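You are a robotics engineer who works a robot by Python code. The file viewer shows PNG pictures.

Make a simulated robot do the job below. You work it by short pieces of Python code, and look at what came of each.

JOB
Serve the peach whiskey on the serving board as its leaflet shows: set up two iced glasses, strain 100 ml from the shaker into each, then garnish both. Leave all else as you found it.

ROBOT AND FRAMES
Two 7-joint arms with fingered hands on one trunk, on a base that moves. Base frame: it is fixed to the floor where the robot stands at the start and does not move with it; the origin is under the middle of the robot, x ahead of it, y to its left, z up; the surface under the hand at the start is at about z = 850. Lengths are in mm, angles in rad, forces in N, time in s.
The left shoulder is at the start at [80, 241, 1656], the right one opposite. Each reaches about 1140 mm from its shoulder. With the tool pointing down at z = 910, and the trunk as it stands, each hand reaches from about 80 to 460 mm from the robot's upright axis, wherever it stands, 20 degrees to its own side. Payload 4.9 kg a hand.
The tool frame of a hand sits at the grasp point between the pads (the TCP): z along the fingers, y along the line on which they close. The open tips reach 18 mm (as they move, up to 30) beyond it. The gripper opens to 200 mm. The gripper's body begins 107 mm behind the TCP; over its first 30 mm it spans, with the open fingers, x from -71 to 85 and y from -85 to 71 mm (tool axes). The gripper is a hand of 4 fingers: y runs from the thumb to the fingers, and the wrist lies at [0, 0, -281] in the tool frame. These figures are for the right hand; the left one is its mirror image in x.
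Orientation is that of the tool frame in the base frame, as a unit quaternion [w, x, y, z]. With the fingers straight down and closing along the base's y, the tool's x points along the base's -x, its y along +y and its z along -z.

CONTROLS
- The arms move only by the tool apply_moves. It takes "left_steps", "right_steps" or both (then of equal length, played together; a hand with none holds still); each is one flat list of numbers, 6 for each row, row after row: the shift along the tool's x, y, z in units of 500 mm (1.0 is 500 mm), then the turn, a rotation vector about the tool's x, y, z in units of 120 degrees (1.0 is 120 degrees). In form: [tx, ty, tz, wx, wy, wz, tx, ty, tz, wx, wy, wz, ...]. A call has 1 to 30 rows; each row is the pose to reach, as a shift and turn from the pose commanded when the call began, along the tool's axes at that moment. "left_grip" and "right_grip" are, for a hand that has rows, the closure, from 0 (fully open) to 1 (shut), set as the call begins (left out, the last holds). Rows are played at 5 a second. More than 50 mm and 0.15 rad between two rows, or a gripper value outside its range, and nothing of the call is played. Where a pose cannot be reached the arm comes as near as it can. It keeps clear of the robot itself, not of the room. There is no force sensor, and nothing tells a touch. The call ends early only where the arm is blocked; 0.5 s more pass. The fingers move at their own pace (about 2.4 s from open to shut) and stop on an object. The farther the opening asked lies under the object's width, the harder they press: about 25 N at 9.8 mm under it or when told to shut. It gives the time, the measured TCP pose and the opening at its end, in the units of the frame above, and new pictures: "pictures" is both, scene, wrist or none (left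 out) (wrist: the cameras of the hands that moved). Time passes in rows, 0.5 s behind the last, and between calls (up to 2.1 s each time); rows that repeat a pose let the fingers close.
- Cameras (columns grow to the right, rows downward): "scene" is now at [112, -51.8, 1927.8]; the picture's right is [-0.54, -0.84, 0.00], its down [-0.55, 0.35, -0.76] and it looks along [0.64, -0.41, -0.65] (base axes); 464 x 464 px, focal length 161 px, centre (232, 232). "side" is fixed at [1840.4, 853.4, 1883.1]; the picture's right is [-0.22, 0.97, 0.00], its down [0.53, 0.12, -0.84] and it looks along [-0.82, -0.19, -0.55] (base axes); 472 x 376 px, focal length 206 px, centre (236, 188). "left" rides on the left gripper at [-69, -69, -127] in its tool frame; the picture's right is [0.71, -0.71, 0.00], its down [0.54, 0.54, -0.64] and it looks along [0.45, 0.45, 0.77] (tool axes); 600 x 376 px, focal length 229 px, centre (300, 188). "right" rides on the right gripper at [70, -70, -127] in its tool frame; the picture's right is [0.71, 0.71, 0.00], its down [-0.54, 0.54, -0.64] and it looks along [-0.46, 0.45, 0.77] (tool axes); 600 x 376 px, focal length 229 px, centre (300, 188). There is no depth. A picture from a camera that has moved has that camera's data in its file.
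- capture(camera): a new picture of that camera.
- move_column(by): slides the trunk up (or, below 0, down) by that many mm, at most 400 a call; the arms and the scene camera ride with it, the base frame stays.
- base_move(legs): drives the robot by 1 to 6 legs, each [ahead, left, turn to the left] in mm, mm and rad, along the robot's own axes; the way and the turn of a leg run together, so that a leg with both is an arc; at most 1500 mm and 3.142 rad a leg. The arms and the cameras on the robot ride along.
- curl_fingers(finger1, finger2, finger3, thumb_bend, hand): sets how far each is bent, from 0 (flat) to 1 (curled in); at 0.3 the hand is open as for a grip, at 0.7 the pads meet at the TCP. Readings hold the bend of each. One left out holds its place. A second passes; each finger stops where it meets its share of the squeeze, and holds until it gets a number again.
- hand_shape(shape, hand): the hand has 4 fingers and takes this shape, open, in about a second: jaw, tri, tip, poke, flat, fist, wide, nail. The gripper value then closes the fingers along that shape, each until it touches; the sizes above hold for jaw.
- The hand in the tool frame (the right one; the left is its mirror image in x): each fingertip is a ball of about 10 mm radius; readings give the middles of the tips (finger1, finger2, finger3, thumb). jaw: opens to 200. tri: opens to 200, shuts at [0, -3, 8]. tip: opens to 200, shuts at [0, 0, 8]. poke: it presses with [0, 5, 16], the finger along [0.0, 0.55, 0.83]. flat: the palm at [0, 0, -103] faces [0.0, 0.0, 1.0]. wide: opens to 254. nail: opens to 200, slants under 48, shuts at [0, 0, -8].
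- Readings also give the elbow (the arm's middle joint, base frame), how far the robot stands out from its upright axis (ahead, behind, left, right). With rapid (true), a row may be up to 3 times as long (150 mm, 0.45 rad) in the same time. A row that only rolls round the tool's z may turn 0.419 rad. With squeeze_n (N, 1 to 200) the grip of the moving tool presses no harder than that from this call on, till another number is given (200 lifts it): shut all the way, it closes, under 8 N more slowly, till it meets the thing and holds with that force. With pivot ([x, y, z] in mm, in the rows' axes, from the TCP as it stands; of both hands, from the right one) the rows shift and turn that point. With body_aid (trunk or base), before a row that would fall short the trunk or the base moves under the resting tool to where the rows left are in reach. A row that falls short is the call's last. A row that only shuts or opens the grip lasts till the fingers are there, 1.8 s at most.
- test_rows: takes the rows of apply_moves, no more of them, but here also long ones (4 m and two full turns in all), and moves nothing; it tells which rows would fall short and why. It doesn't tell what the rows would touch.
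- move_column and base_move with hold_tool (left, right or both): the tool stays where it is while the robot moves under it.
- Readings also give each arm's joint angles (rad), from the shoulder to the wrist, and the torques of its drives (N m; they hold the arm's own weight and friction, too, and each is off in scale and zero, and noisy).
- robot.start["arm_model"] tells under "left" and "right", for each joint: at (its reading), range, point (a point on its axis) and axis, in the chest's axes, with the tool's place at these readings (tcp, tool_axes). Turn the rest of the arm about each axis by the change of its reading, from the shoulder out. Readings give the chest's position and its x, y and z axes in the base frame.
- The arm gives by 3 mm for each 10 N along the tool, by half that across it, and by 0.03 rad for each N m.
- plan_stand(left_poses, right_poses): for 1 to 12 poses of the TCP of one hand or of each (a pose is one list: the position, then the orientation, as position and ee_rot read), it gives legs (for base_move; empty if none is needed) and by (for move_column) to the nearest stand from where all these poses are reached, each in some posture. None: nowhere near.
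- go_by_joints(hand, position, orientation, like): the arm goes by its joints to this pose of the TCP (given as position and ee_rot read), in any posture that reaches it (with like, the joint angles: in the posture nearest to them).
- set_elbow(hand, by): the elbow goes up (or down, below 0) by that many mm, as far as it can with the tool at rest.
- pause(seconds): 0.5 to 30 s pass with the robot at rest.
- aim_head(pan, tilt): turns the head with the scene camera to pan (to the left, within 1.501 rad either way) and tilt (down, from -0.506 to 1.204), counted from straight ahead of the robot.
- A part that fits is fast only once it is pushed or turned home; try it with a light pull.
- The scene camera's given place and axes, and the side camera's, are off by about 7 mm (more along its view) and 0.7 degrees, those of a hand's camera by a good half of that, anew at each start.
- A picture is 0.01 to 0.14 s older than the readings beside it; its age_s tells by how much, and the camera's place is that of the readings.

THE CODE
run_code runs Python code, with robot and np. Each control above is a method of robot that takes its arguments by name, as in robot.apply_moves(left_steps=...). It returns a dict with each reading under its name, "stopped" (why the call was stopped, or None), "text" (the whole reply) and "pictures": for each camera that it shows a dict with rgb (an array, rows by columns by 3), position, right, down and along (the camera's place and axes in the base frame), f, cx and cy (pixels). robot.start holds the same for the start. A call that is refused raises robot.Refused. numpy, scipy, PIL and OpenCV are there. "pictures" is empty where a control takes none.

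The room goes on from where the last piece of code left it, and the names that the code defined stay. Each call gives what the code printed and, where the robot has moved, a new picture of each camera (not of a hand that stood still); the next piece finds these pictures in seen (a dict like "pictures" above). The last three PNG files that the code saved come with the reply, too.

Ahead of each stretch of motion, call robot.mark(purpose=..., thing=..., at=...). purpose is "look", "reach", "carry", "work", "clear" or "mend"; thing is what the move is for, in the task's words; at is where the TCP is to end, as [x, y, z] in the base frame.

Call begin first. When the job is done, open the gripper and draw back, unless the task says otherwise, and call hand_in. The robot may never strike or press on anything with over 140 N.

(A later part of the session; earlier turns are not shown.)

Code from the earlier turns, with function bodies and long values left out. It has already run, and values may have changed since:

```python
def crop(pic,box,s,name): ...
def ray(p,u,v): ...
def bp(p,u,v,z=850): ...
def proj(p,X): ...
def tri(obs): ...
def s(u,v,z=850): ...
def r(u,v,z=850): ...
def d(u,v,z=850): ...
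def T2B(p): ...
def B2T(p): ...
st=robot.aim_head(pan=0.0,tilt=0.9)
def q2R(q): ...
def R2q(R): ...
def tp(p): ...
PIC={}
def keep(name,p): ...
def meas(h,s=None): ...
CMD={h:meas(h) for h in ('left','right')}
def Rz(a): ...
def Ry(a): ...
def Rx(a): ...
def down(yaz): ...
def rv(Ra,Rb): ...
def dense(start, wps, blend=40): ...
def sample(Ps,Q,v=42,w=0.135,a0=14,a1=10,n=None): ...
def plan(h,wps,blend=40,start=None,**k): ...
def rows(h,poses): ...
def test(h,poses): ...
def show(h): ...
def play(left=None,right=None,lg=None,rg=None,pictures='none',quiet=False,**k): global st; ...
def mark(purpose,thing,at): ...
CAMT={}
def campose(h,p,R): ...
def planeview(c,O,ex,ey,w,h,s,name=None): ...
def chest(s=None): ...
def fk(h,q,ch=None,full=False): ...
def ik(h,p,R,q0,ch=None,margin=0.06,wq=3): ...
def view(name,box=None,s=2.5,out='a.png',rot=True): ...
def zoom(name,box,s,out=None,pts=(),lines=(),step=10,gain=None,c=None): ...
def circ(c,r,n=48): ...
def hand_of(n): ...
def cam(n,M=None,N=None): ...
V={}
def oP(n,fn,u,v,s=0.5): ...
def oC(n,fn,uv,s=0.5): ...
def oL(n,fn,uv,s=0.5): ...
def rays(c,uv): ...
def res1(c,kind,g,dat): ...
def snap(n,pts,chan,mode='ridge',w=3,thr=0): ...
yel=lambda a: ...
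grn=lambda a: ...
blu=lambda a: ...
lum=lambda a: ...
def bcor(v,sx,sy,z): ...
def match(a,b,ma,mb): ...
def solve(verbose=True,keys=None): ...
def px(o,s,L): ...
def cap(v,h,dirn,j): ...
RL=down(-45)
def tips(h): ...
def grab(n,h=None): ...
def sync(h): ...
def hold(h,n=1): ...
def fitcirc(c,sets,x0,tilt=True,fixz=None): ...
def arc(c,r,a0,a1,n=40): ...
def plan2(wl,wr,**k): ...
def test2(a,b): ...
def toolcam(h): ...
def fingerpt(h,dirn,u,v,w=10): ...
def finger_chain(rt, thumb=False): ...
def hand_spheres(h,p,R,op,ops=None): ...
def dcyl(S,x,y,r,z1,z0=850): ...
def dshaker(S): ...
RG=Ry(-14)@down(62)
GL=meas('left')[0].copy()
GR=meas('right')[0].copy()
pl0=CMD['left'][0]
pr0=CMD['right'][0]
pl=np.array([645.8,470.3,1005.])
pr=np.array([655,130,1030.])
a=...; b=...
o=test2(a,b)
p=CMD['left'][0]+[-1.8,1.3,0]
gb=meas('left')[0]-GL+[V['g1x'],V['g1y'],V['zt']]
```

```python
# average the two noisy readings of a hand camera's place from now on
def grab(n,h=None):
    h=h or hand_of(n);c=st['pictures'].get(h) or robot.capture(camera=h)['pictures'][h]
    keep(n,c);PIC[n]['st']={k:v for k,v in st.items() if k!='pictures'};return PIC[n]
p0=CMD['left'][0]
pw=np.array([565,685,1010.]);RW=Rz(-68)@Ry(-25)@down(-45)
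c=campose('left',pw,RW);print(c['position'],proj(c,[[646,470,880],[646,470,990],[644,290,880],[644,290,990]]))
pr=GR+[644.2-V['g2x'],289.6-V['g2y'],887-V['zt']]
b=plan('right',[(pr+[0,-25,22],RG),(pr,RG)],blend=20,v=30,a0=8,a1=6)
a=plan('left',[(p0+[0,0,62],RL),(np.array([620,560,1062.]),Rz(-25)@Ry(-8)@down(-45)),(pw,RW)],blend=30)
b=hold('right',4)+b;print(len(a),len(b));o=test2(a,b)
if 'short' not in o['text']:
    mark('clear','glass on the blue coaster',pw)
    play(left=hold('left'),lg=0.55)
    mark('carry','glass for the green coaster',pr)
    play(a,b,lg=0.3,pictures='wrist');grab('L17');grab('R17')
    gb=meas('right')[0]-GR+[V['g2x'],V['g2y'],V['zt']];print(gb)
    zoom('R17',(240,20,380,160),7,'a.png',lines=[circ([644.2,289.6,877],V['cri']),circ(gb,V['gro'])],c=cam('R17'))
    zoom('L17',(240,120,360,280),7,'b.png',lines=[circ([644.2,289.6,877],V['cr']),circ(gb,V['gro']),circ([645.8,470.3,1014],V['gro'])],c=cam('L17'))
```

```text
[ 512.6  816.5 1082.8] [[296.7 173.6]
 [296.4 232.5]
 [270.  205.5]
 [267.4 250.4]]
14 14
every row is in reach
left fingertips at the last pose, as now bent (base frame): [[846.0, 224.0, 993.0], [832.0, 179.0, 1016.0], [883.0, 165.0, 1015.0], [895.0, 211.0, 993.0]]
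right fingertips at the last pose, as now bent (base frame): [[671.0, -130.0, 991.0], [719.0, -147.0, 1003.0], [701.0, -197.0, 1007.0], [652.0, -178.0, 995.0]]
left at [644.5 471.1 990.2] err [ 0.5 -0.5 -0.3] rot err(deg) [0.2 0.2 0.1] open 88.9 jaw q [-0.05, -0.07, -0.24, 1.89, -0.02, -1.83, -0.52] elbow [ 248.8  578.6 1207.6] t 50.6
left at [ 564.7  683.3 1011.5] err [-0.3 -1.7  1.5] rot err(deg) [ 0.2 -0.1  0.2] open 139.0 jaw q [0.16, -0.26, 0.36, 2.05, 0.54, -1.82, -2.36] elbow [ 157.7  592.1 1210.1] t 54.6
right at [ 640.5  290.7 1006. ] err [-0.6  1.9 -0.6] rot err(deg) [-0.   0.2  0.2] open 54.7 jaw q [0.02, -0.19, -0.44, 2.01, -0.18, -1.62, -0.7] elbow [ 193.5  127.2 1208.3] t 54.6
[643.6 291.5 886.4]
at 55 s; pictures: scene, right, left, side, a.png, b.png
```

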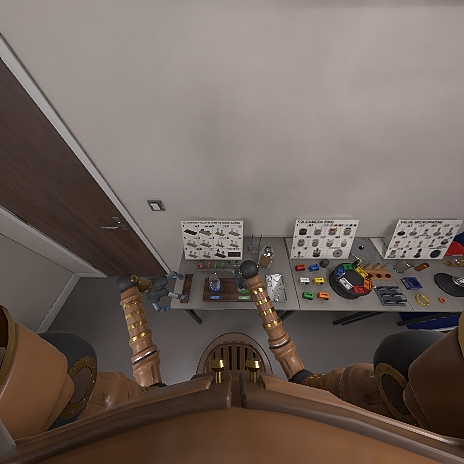

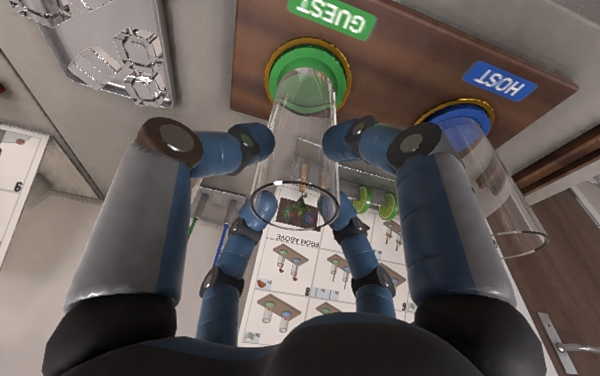

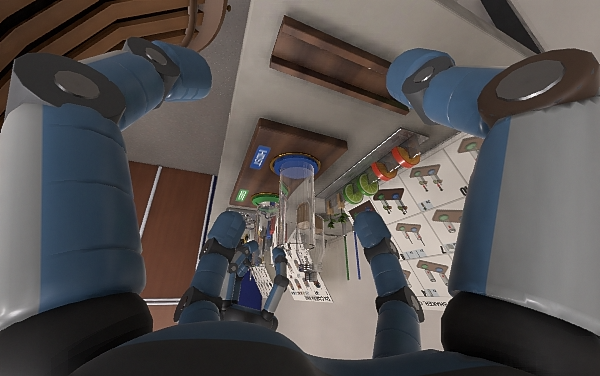

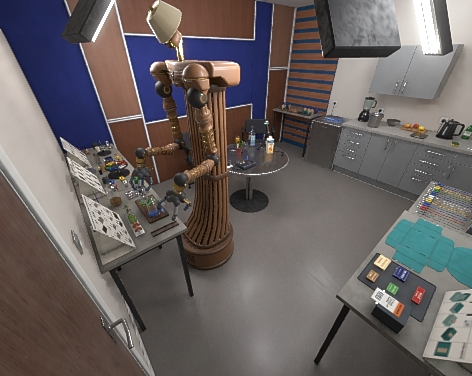

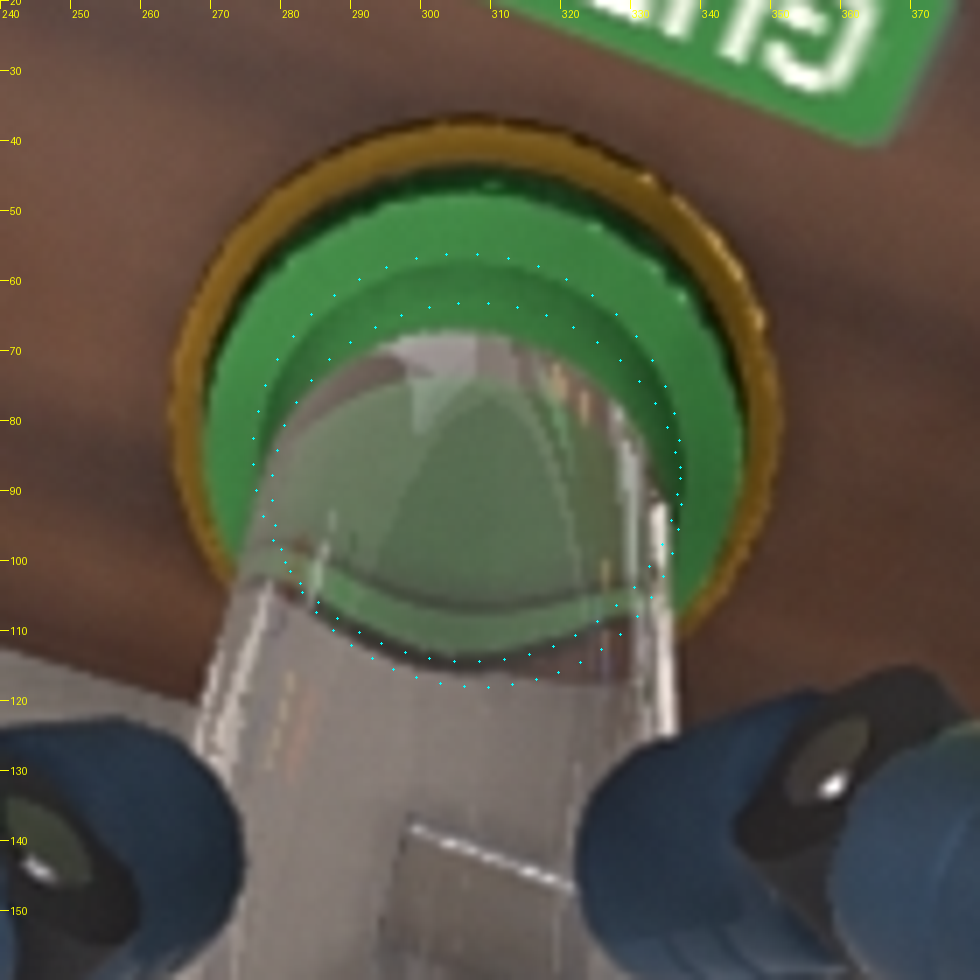

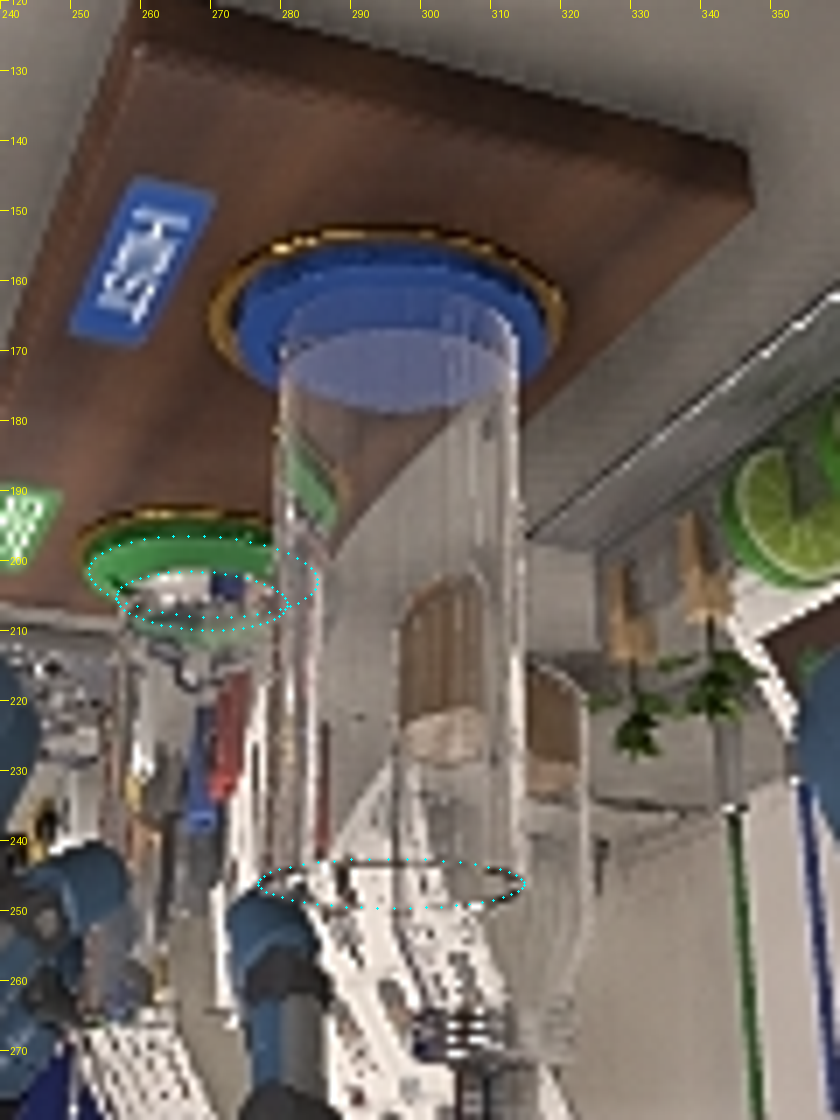

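```python
p=CMD['right'][0]+[-0.3,0.2,-13]
mark('carry','glass on the green coaster',p)
play(right=plan('right',[(p,RG)],a0=4,a1=2),pictures='wrist');grab('R18');grab('L18')
gb=meas('right')[0]-GR+[V['g2x'],V['g2y'],V['zt']];print(gb)
zoom('R18',(240,20,380,160),7,'a.png')
zoom('L18',(240,180,300,260),10,'b.png')
```

```text
right at [639.4 288.8 996. ] err [-1.3 -0.2  2.4] rot err(deg) [-0.   0.2  0.2] open 54.7 jaw q [0.02, -0.19, -0.43, 1.99, -0.18, -1.59, -0.7] elbow [ 195.7  127.9 1210.8] t 55.7
[642.6 289.6 876.4]
at 56 s; pictures: scene, right, side, a.png, b.png
```

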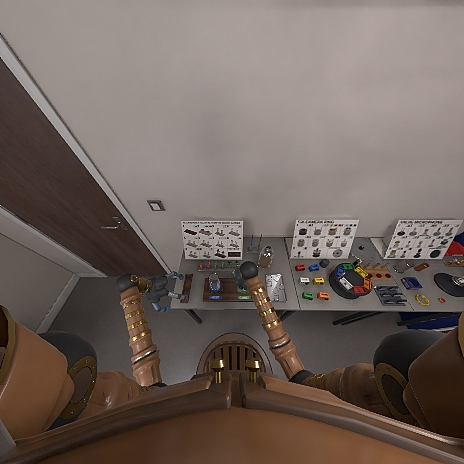

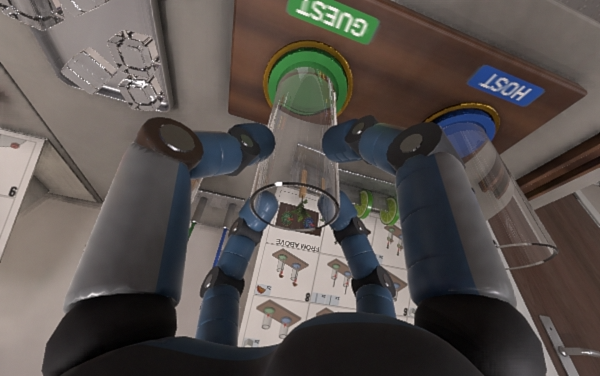

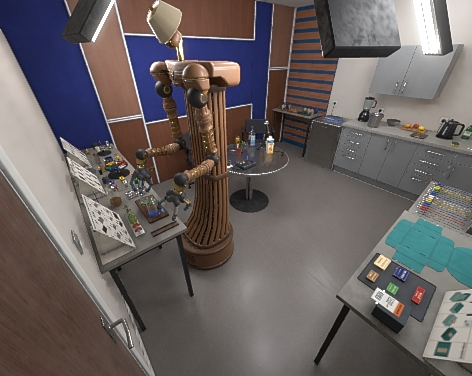

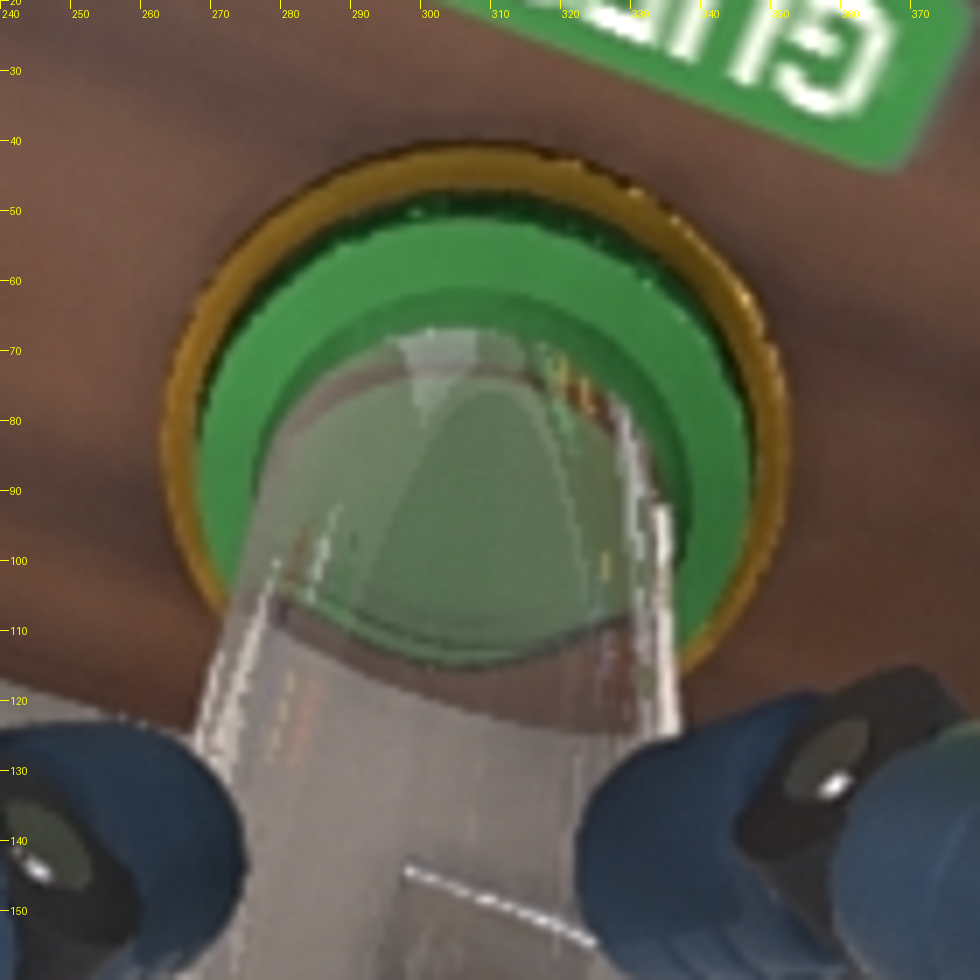

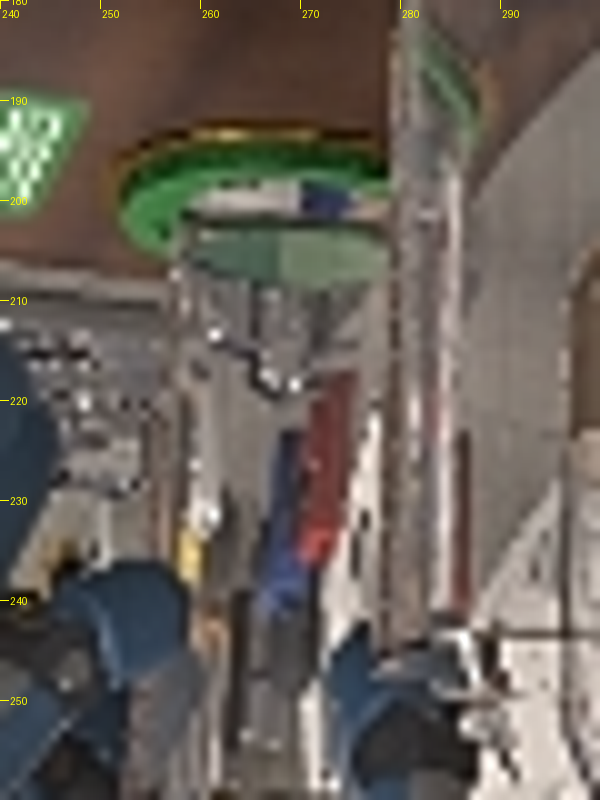

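```python
p0=CMD['right'][0];p=p0+[-2.6,1.1,0]
mark('carry','glass on the green coaster',p)
play(right=[(p0+[-0.5,0.2,3],RG),(p+[0,0,3.5],RG),(p+[0,0,1.5],RG),(p+[0,0,-1],RG)],pictures='wrist');grab('R19');grab('L19')
gb=meas('right')[0]-GR+[V['g2x'],V['g2y'],V['zt']];print(gb)
zoom('R19',(240,20,380,160),7,'a.png')
zoom('L19',(240,180,300,260),10,'b.png')
```

```text
right at [636.8 290.3 996.2] err [-1.3  0.2  3.6] rot err(deg) [-0.   0.2  0.2] open 54.7 jaw q [0.02, -0.2, -0.43, 2.0, -0.18, -1.59, -0.7] elbow [ 191.5  126.5 1212.5] t 57.0
[640.  291.1 876.6]
at 57 s; pictures: scene, side, a.png, b.png
```

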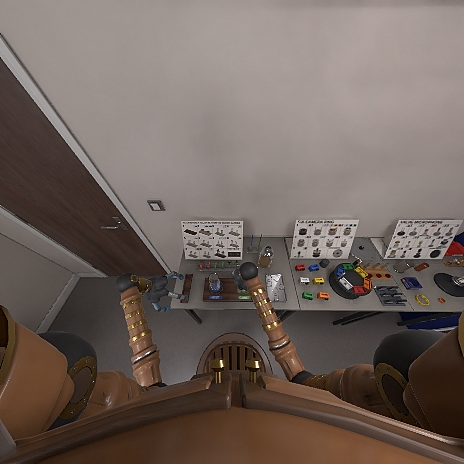

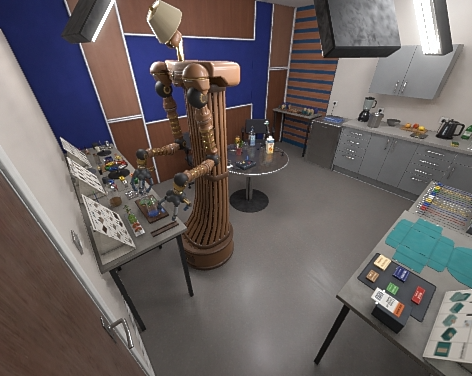

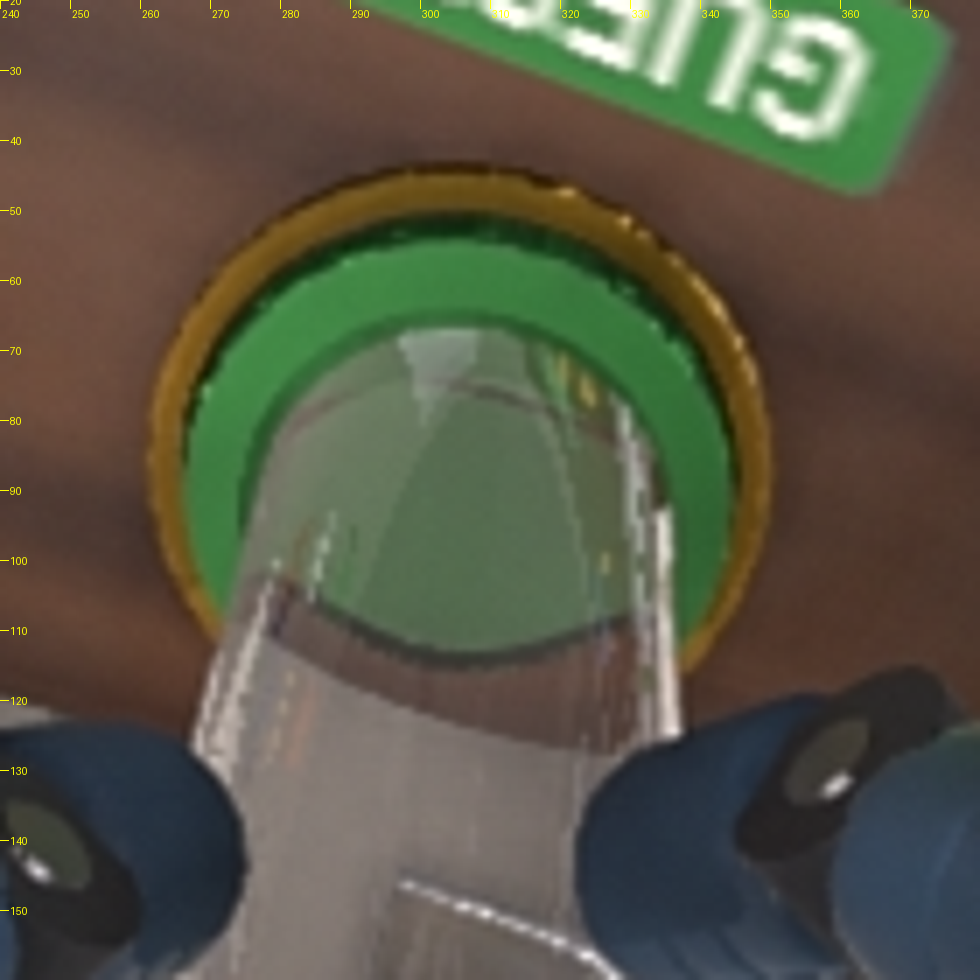

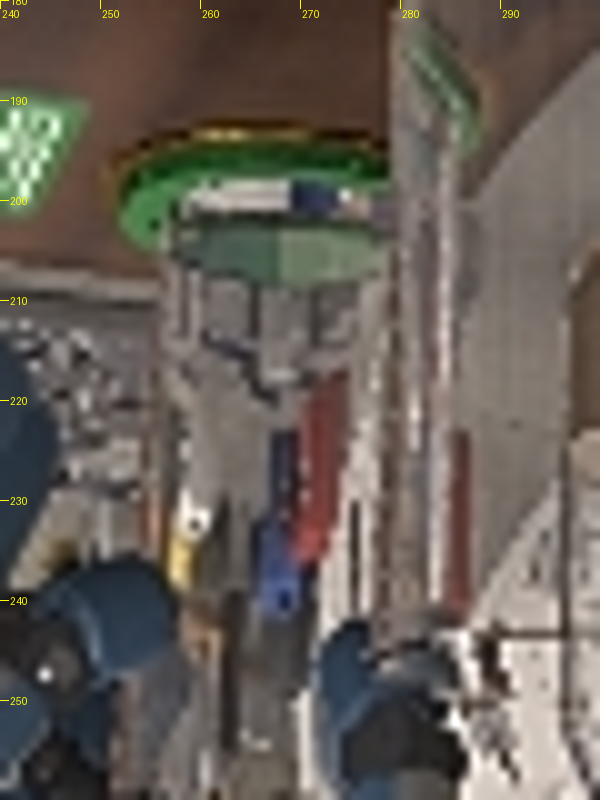

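```python
p0=CMD['right'][0]
pi=np.array([628,72,960.]);RI=down(45)
print(proj(campose('right',pi,RI),[[555,20,851],[555,125,851],[730,20,880],[730,125,880]]))
b=plan('right',[(p0+[0,0,72],RG),(np.array([630,150,1062.]),Ry(-6)@down(54)),(pi,RI)],blend=25)
print([np.round([dcyl(S,644,289.6,29.6,1015)]).tolist() for S in [hand_spheres('right',*x,o_) for x,o_ in zip(b,np.minimum(150,88+17*np.arange(len(b))))]])
o=test('right',b)
if 'short' not in o['text']:
    mark('clear','glass on the green coaster',p0+[0,0,72])
    play(right=hold('right'),rg=0.56)
    mark('reach','ice cube',pi)
    play(right=b,rg=0.25,pictures='wrist');grab('R20');grab('L20')
    zoom('R20',(210,0,390,220),6.5,'a.png')
    zoom('L20',(240,140,330,260),9,'b.png',lines=[circ([644.2,289.6,1014],V['gro'])],c=cam('L20'))
```

```text
[[240.6  33.5]
 [363.5  33.6]
 [259.3 204.5]
 [343.3 204.6]]
[[9.0], [24.0], [36.0], [38.0], [38.0], [51.0], [66.0], [85.0], [102.0], [113.0], [118.0]]
every row is in reach
right fingertips at the last pose, as now bent (base frame): [[538.0, -291.0, 954.0], [578.0, -321.0, 953.0], [547.0, -364.0, 953.0], [506.0, -330.0, 953.0]]
right at [638.2 291.1 993.5] err [0.  1.  0.9] rot err(deg) [-0.   0.2  0.2] open 88.9 jaw q [0.02, -0.2, -0.43, 1.99, -0.18, -1.58, -0.7] elbow [ 192.4  125.2 1209.6] t 58.7
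right at [627.9  71.3 960. ] err [-0.1 -0.7  0. ] rot err(deg) [-0.2  0.1  0.1] open 145.0 jaw q [0.24, -0.16, -0.12, 1.91, -0.02, -1.75, -0.91] elbow [ 215.8  122.7 1207.4] t 61.3
at 61 s; pictures: scene, right, side, a.png, b.png
```

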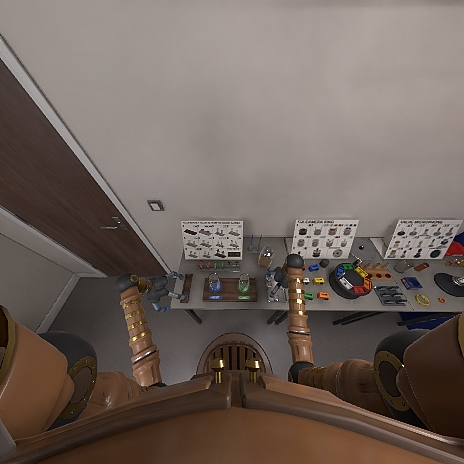

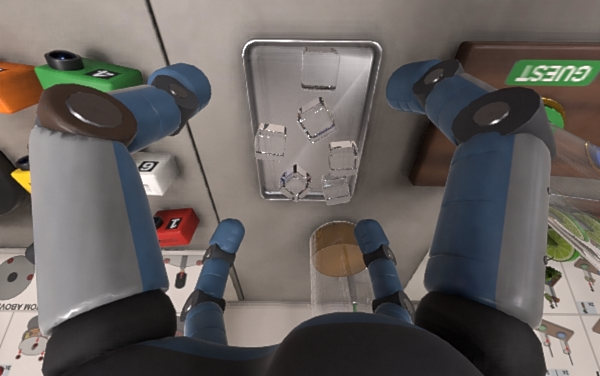

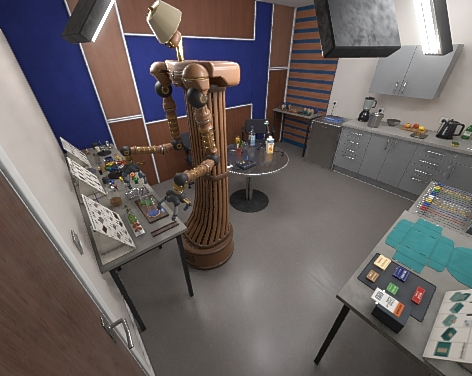

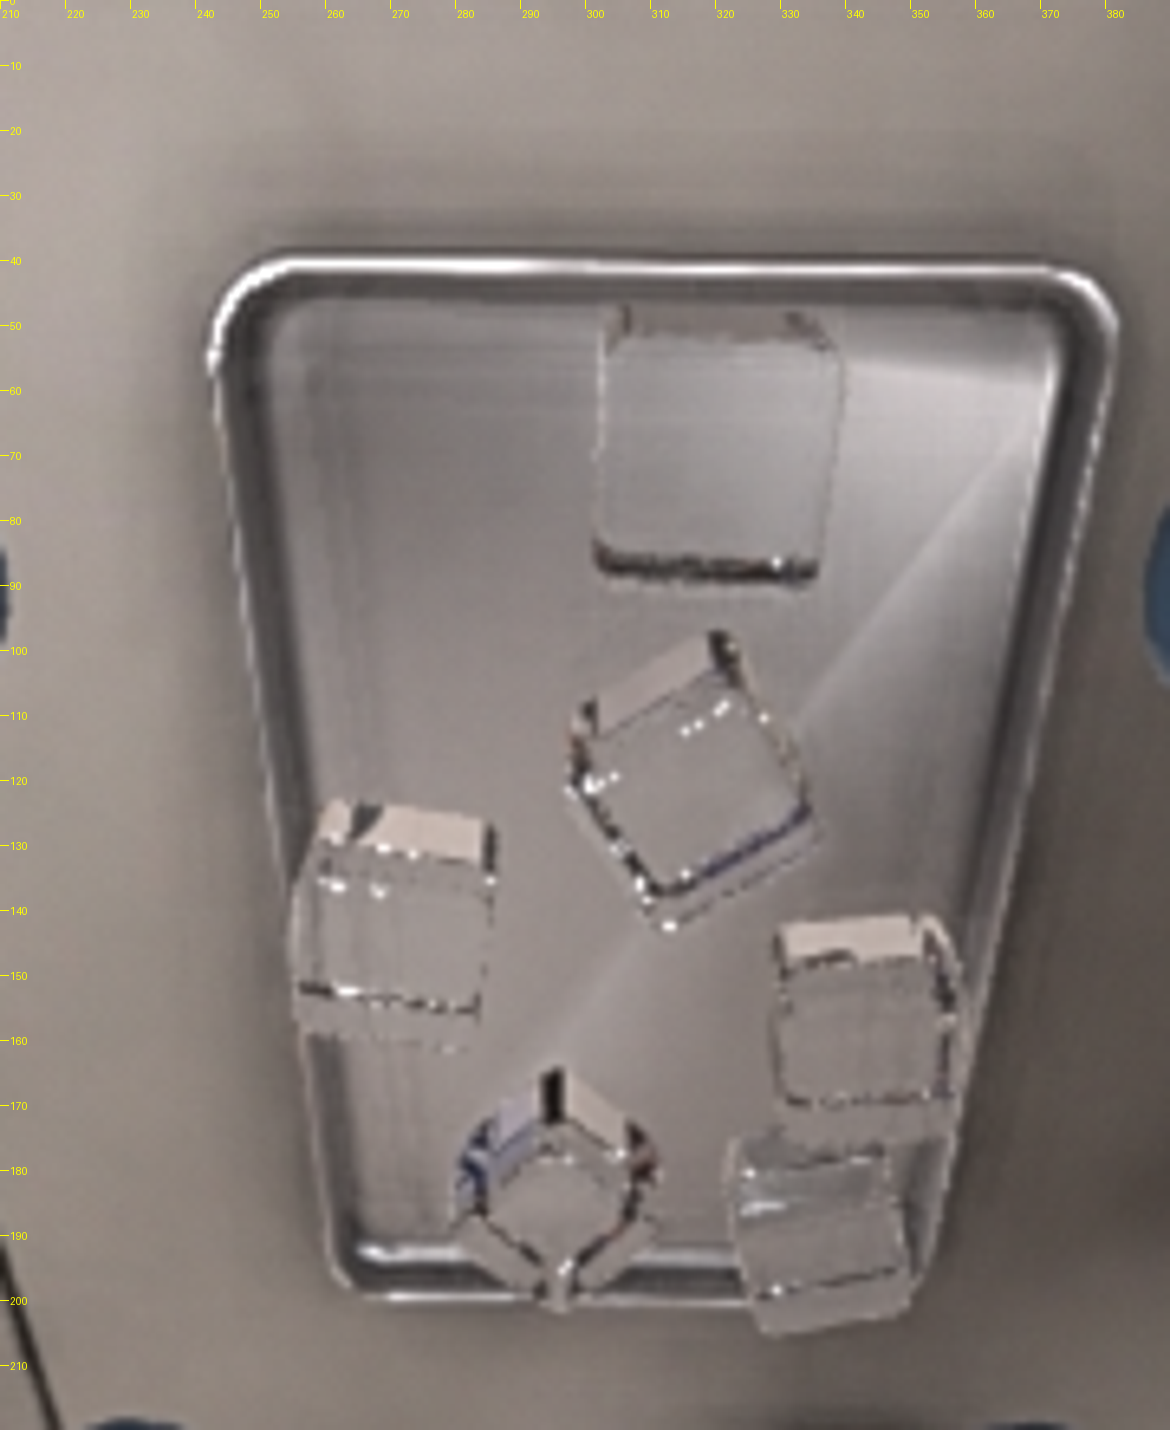

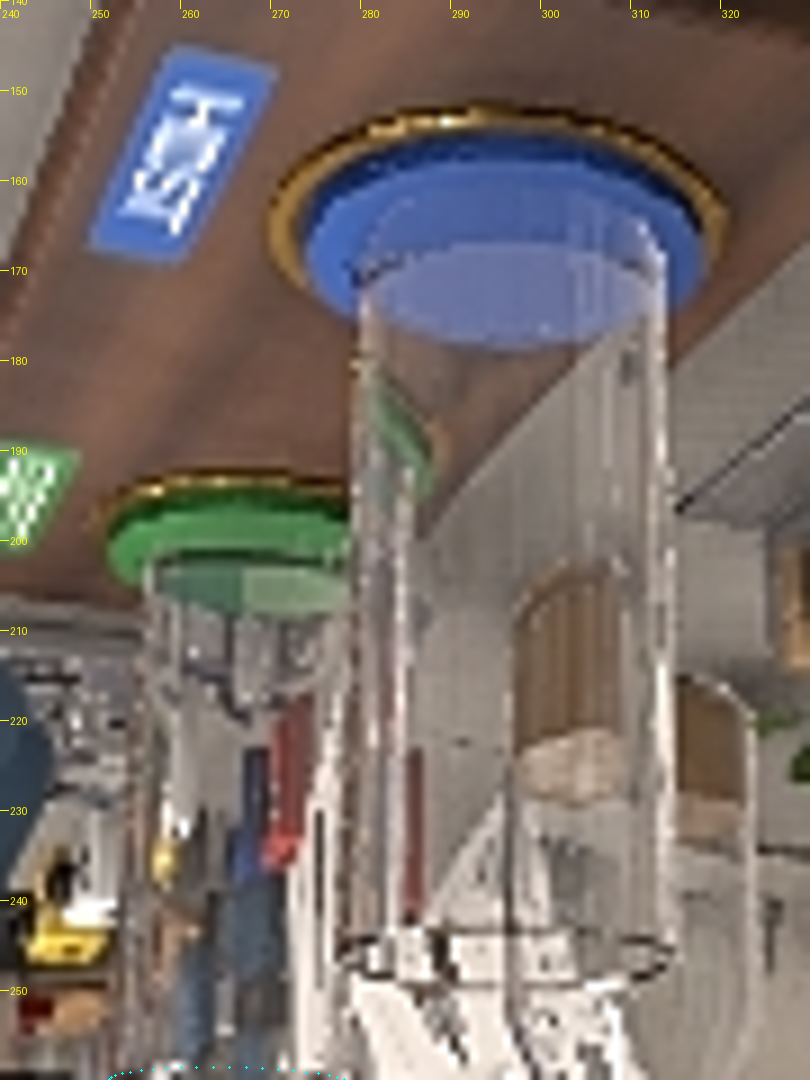

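```python
c=cam('R20');o=(210,0)
TOP={'A':[(598,352),(848,360),(828,590),(592,580)],'B':[(565,792),(742,702),(825,842),(665,932)],'C':[(295,880),(498,892),(478,1052),(292,1030)],'D':[(770,1005),(965,985),(965,1135),(775,1150)],'E':[(555,1152),(668,1232),(560,1315),(445,1238)],'F':[(728,1215),(900,1190),(915,1312),(760,1337)]}
BOT={'A':[(612,308),(822,312)],'B':[(580,702),(722,628)],'C':[(322,800),(495,818)],'D':[(775,922),(945,912)]}
def cubelines(x,y,a,s=27,z0=852):
    K=np.array([[-1,-1],[-1,1],[1,1],[1,-1]])*s/2@Rz(a)[:2,:2].T+[x,y];L=[];t=np.linspace(0,1,9)[:,None]
    for i in range(4):
        for z in (z0,z0+s): L.append(np.r_[K[i],z]+(np.r_[K[(i+1)%4],z]-np.r_[K[i],z])*t)
        L.append(np.r_[K[i],z0]+np.array([0,0,s])*t)
    return L
CU={}
for k,q in TOP.items():
    X=np.array([bp(c,*a,879) for a in px(o,6.5,q)]);e=np.roll(X,-1,0)-X
    ang=np.degrees(np.angle(np.exp(4j*np.arctan2(e[:,1],e[:,0])).sum())/4);CU[k]=[X[:,0].mean(),X[:,1].mean(),ang]
    print(k,np.array(CU[k]),np.linalg.norm(e,axis=1), [bp(c,*a,852)[:2]-X[i,:2] for i,a in enumerate(px(o,6.5,BOT[k]))] if k in BOT else '')
print('tray',[bp(c,*a,860) for a in px(o,6.5,[(600,265),(600,1300),(250,700),(1060,700)])])
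L=sum([cubelines(*v) for v in CU.values()],[])
zoom('R20',(230,30,390,220),6.5,'a.png',lines=L,c=c)
zoom('right0',(260,150,390,230),10,'b.png',lines=L,c=cam('right0'))
zoom('R15',(200,0,340,120),8,'c.png',lines=L,c=cam('R15'))
```

```text
A [575.9  89.   -0.8] [30.3 26.8 31.3 26.4] [array([-0.7,  1.8]), array([-1.1, -0.2])]
B [622.2  89.2  32.3] [28.1 24.9 27.6 27.3] [array([-3.1,  1.8]), array([-1.3, -1.2])]
C [647.1  42.   -6.8] [30.7 29.2 30.4 26.9] [array([-0.8,  0.2]), array([ 0.4, -2. ])]
D [666.2 119.5   7.4] [30.8 29.8 32.3 29.2] [array([-0.3,  3.2]), array([1.5, 1.8])]
E [702.5  67.7 -43.2] [27.  28.6 28.1 28.2] 
F [709.1 117.1  13.3] [30.5 30.2 29.5 31.3] 
tray [array([555.7,  74. , 860. ]), array([735.7,  75.8, 860. ]), array([612.1,  21.2, 860. ]), array([611.2, 144.3, 860. ])]
at 61 s; pictures: a.png, b.png, c.png
```

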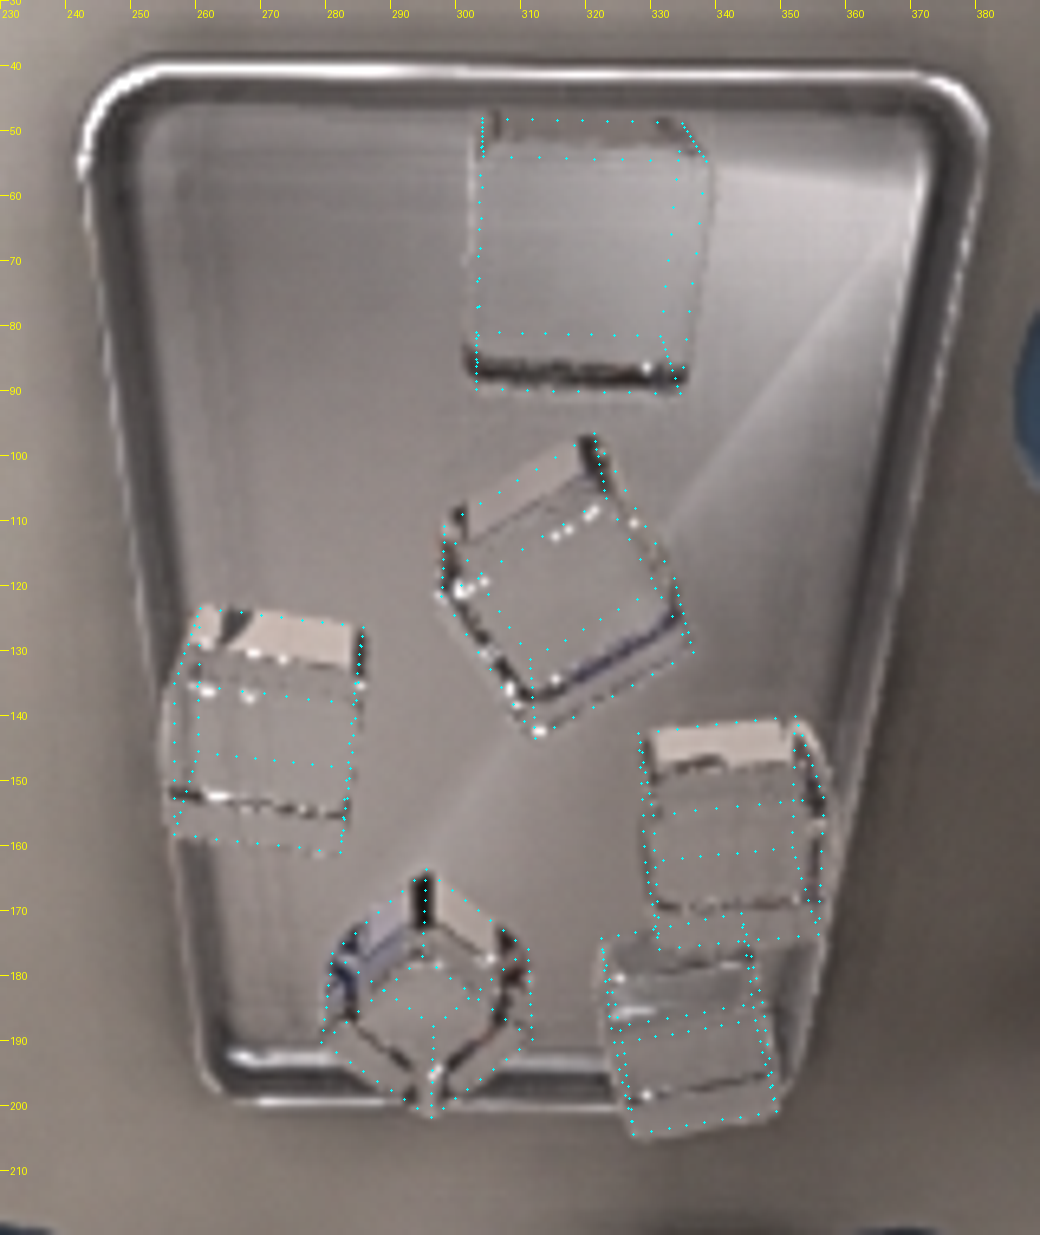

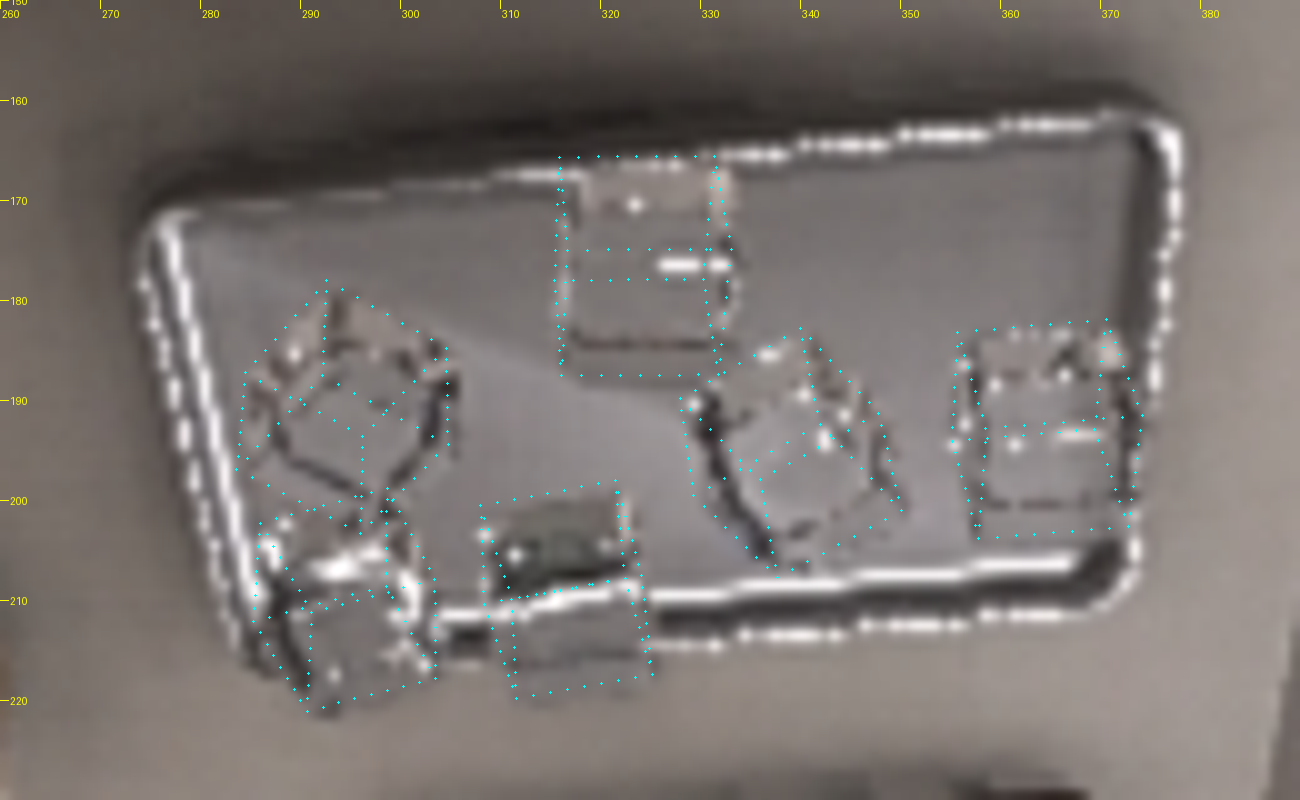

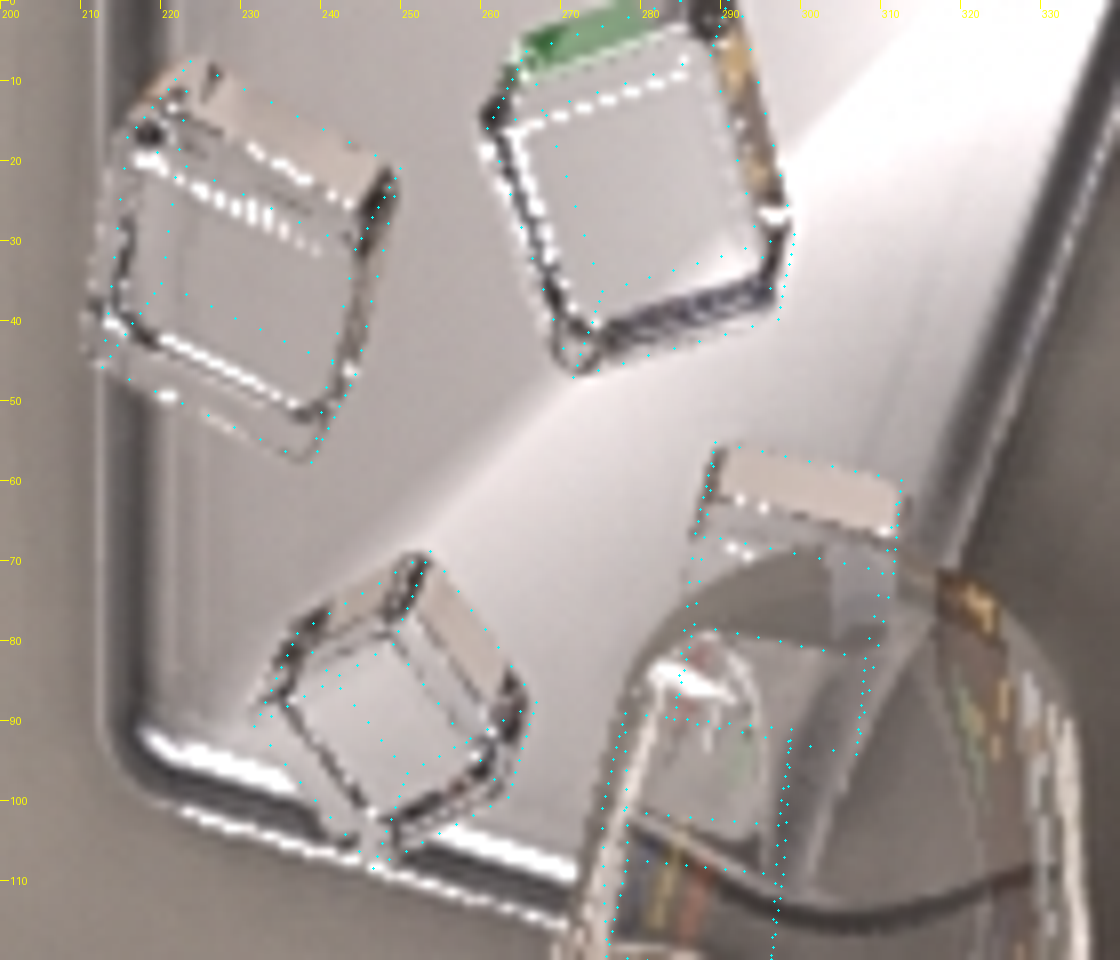

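```python
def dcube(S,x,y,a,s=28,z0=852):
    C,rad=S;q=(C-[x,y,z0+s/2])@Rz(a);d=np.maximum(abs(q)-s/2,0);return (np.linalg.norm(d,axis=1)-rad).min()
for k,(x,y,a) in CU.items():
    for op in (40,):
        S=hand_spheres('right',[x,y,880],down(a+90),op)
        print(k,{j:round(dcube(S,*CU[j]),1) for j in CU if j!=k and dcube(S,*CU[j])<12},'shaker',round(dshaker(S)),'glass',round(dcyl(S,644,289.6,29.6,1015)))
```

```text
A {'B': np.float64(-11.1)} shaker 133 glass 106
B {'A': np.float64(-5.4), 'C': np.float64(-8.7), 'D': np.float64(-11.1)} shaker 91 glass 107
C {'B': np.float64(-0.7), 'D': np.float64(2.9), 'E': np.float64(3.7)} shaker 96 glass 138
D {'B': np.float64(-5.3), 'E': np.float64(6.8), 'F': np.float64(-11.1)} shaker 37 glass 61
E {'C': np.float64(4.5), 'D': np.float64(-3.4), 'F': np.float64(-1.3)} shaker 24 glass 133
F {'D': np.float64(-11.1), 'E': np.float64(-4.3)} shaker -5 glass 75
at 61 s; pictures: none, as the robot has not moved
```

```python
import itertools,functools
OPT={}
for k,(x,y,a) in CU.items():
    L=[]
    for da in range(-20,21,5):
        op=2*((24)/np.cos(np.radians(da))+4-10)
        for dx,dy in [(0,0),(2,0),(-2,0),(0,2),(0,-2)]:
            S=hand_spheres('right',[x+dx,y+dy,881],down(a+90+da),op)
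            L.append((da,dx,dy,op,{j:dcube(S,*CU[j]) for j in CU if j!=k},dshaker(S)))
    OPT[k]=L
@functools.lru_cache(None)
def best(k,rest):
    sc=lambda o:min([o[4][j] for j in rest]+[4,o[5]])-0.12*abs(o[0])-0.3*(abs(o[1])+abs(o[2]))
    o=max(OPT[k],key=sc);return sc(o),o[:4],round(min([o[4][j] for j in rest]+[o[5]]),1)
res=[]
for perm in itertools.permutations('ABCDEF'):
    b=[best(k,tuple(sorted(perm[i+1:]))) for i,k in enumerate(perm)];res.append((min(x[0] for x in b)+0.1*sum(x[0] for x in b),perm,b))
res.sort(key=lambda r:-r[0])
for r_ in res[:3]: print(round(r_[0],1),[(k,np.round(x[1]).tolist(),float(x[2])) for k,x in zip(r_[1],r_[2])])
```

```text
-3.7 [('C', [-10.0, 0.0, 0.0, 37.0], 6.5), ('F', [20.0, 0.0, -2.0, 39.0], -1.5), ('D', [-15.0, 0.0, 0.0, 38.0], 5.1), ('B', [10.0, 0.0, -2.0, 37.0], 1.9), ('A', [0.0, 0.0, 0.0, 36.0], 47.9), ('E', [0.0, 0.0, 0.0, 36.0], 24.9)]
-3.7 [('C', [-10.0, 0.0, 0.0, 37.0], 6.5), ('F', [20.0, 0.0, -2.0, 39.0], -1.5), ('D', [-15.0, 0.0, 0.0, 38.0], 5.1), ('B', [10.0, 0.0, -2.0, 37.0], 1.9), ('E', [0.0, 0.0, 0.0, 36.0], 24.9), ('A', [0.0, 0.0, 0.0, 36.0], 134.3)]
-3.7 [('C', [-10.0, 0.0, 0.0, 37.0], 6.5), ('F', [20.0, 0.0, -2.0, 39.0], -1.5), ('D', [-15.0, 0.0, 0.0, 38.0], 5.1), ('E', [0.0, 0.0, 0.0, 36.0], 19.6), ('B', [10.0, 0.0, -2.0, 37.0], 1.9), ('A', [0.0, 0.0, 0.0, 36.0], 134.3)]
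at 61 s; pictures: none, as the robot has not moved
```

```python
def grasp_pose(k,da,dx=0,dy=0,tx=0,ty=0,zt=873,base=None):
    x,y,a=CU[k];yaz=(a+da)%90
    R=Ry(ty)@Rx(tx)@down(yaz if base is None else yaz+base);return np.array([x+dx,y+dy,zt])-R@[0,0,8],R
out=[]
for k,rest in (('F','ABDE'),('D','ABEF'),('E','ABDF')):
  out=[]
  for da in (-25,-20,-15,0,15,20,25):
    for ty in (0,-5,-10,5,10):
      for dy in (-3,0,3):
        op=2*(24/np.cos(np.radians(da))+4-10);p,R=grasp_pose(k,da,0,dy,0,ty);S=hand_spheres('right',p,R,op)
        d={j:round(float(dcube(S,*CU[j])),1) for j in rest};d['sh']=round(float(dshaker(S)),1);out.append((min(d.values()),da,ty,dy,d))
  out.sort(key=lambda r:-r[0]);print(k);[print('  ',x) for x in out[:6]]
```

```text
F
   (0.6, 25, 5, -3, {'A': 72.9, 'B': 26.8, 'D': 0.6, 'E': 6.7, 'sh': 5.0})
   (0.2, 25, 0, -3, {'A': 67.3, 'B': 23.4, 'D': 0.2, 'E': 6.9, 'sh': 9.3})
   (-0.0, 25, -5, -3, {'A': 60.9, 'B': 19.6, 'D': -0.0, 'E': 6.7, 'sh': 14.1})
   (-0.2, 25, -10, -3, {'A': 54.7, 'B': 15.5, 'D': -0.2, 'E': 6.6, 'sh': 19.2})
   (-0.5, 20, -5, -3, {'A': 58.2, 'B': 18.0, 'D': -0.5, 'E': 3.3, 'sh': 10.2})
   (-0.5, 20, -10, -3, {'A': 51.8, 'B': 13.4, 'D': -0.5, 'E': 3.3, 'sh': 15.4})
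D
   (-4.7, 15, 0, 3, {'A': 25.8, 'B': -4.4, 'E': -1.5, 'F': -4.7, 'sh': 42.0})
   (-4.7, 15, 5, 3, {'A': 30.0, 'B': -2.3, 'E': -3.4, 'F': -4.7, 'sh': 37.6})
   (-4.7, 20, 5, 3, {'A': 31.0, 'B': -3.2, 'E': -4.7, 'F': -2.1, 'sh': 40.3})
   (-5.0, 20, 0, 3, {'A': 26.9, 'B': -5.0, 'E': -2.5, 'F': -2.1, 'sh': 44.7})
   (-5.4, 15, 10, 3, {'A': 33.8, 'B': -0.1, 'E': -5.4, 'F': -4.6, 'sh': 30.3})
   (-5.8, 20, 5, 0, {'A': 31.0, 'B': -4.5, 'E': -5.8, 'F': -5.0, 'sh': 39.9})
E
   (1.3, 0, 10, -3, {'A': 70.1, 'B': 23.0, 'D': 4.2, 'F': 1.3, 'sh': 14.8})
   (1.1, 0, 5, -3, {'A': 67.0, 'B': 20.5, 'D': 2.3, 'F': 1.1, 'sh': 21.6})
   (-0.1, 0, 0, -3, {'A': 63.1, 'B': 18.2, 'D': -0.1, 'F': 1.5, 'sh': 25.8})
   (-0.8, 0, 10, 0, {'A': 70.1, 'B': 24.1, 'D': 2.2, 'F': -0.8, 'sh': 13.6})
   (-1.0, 0, 5, 0, {'A': 67.1, 'B': 21.7, 'D': 0.1, 'F': -1.0, 'sh': 20.7})
   (-1.2, -15, 10, -3, {'A': 77.2, 'B': 32.9, 'D': -1.2, 'F': 3.9, 'sh': 12.5})
at 61 s; pictures: none, as the robot has not moved
```

```python
def clos(op): return 1-op/200
def over_cube(k,da,op,name,dx=0,dy=0,ty=0,base=0,via=(),h0=30):
    p,R=grasp_pose(k,da,dx,dy,0,ty,base=base)
    b=plan('right',list(via)+[(p+[0,0,h0+22],R),(p+[0,0,h0],R)],blend=25);o=test('right',b)
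    if 'short' in o['text']: return
    mark('reach','ice cube',p)
    play(right=b,rg=clos(op),pictures='wrist');grab(name);print(tips('right'))
    zoom(name,(220,70,380,230),6.5,'a.png',lines=sum([cubelines(*v,s=28) for v in CU.values()],[]),c=cam(name))
    return p,R
G=over_cube('C',-10,37,'R21')
```

```text
every row is in reach
right fingertips at the last pose, as now bent (base frame): [[489.0, -293.0, 904.0], [607.0, -312.0, 903.0], [588.0, -429.0, 904.0], [471.0, -410.0, 904.0]]
right at [645.8  43.5 911.5] err [-1.3  1.5  0.5] rot err(deg) [-0.2  0.1  0.3] open 40.9 jaw q [0.22, -0.11, -0.04, 1.75, -0.01, -1.64, -1.45] elbow [ 236.7  114.2 1206.2] t 63.3
right tips tool [[28.8, 0.1, 8.7], [0.5, 28.7, 8.3], [-27.8, 0.3, 8.4], [0.1, -30.1, 7.6]] bend [0.62, 0.62, 0.63, 0.62]
[[618.2  51.7 902.8]
 [653.4  71.1 903.1]
 [672.5  35.8 903.1]
 [637.1  14.6 904. ]]
at 63 s; pictures: scene, right, side, a.png
```

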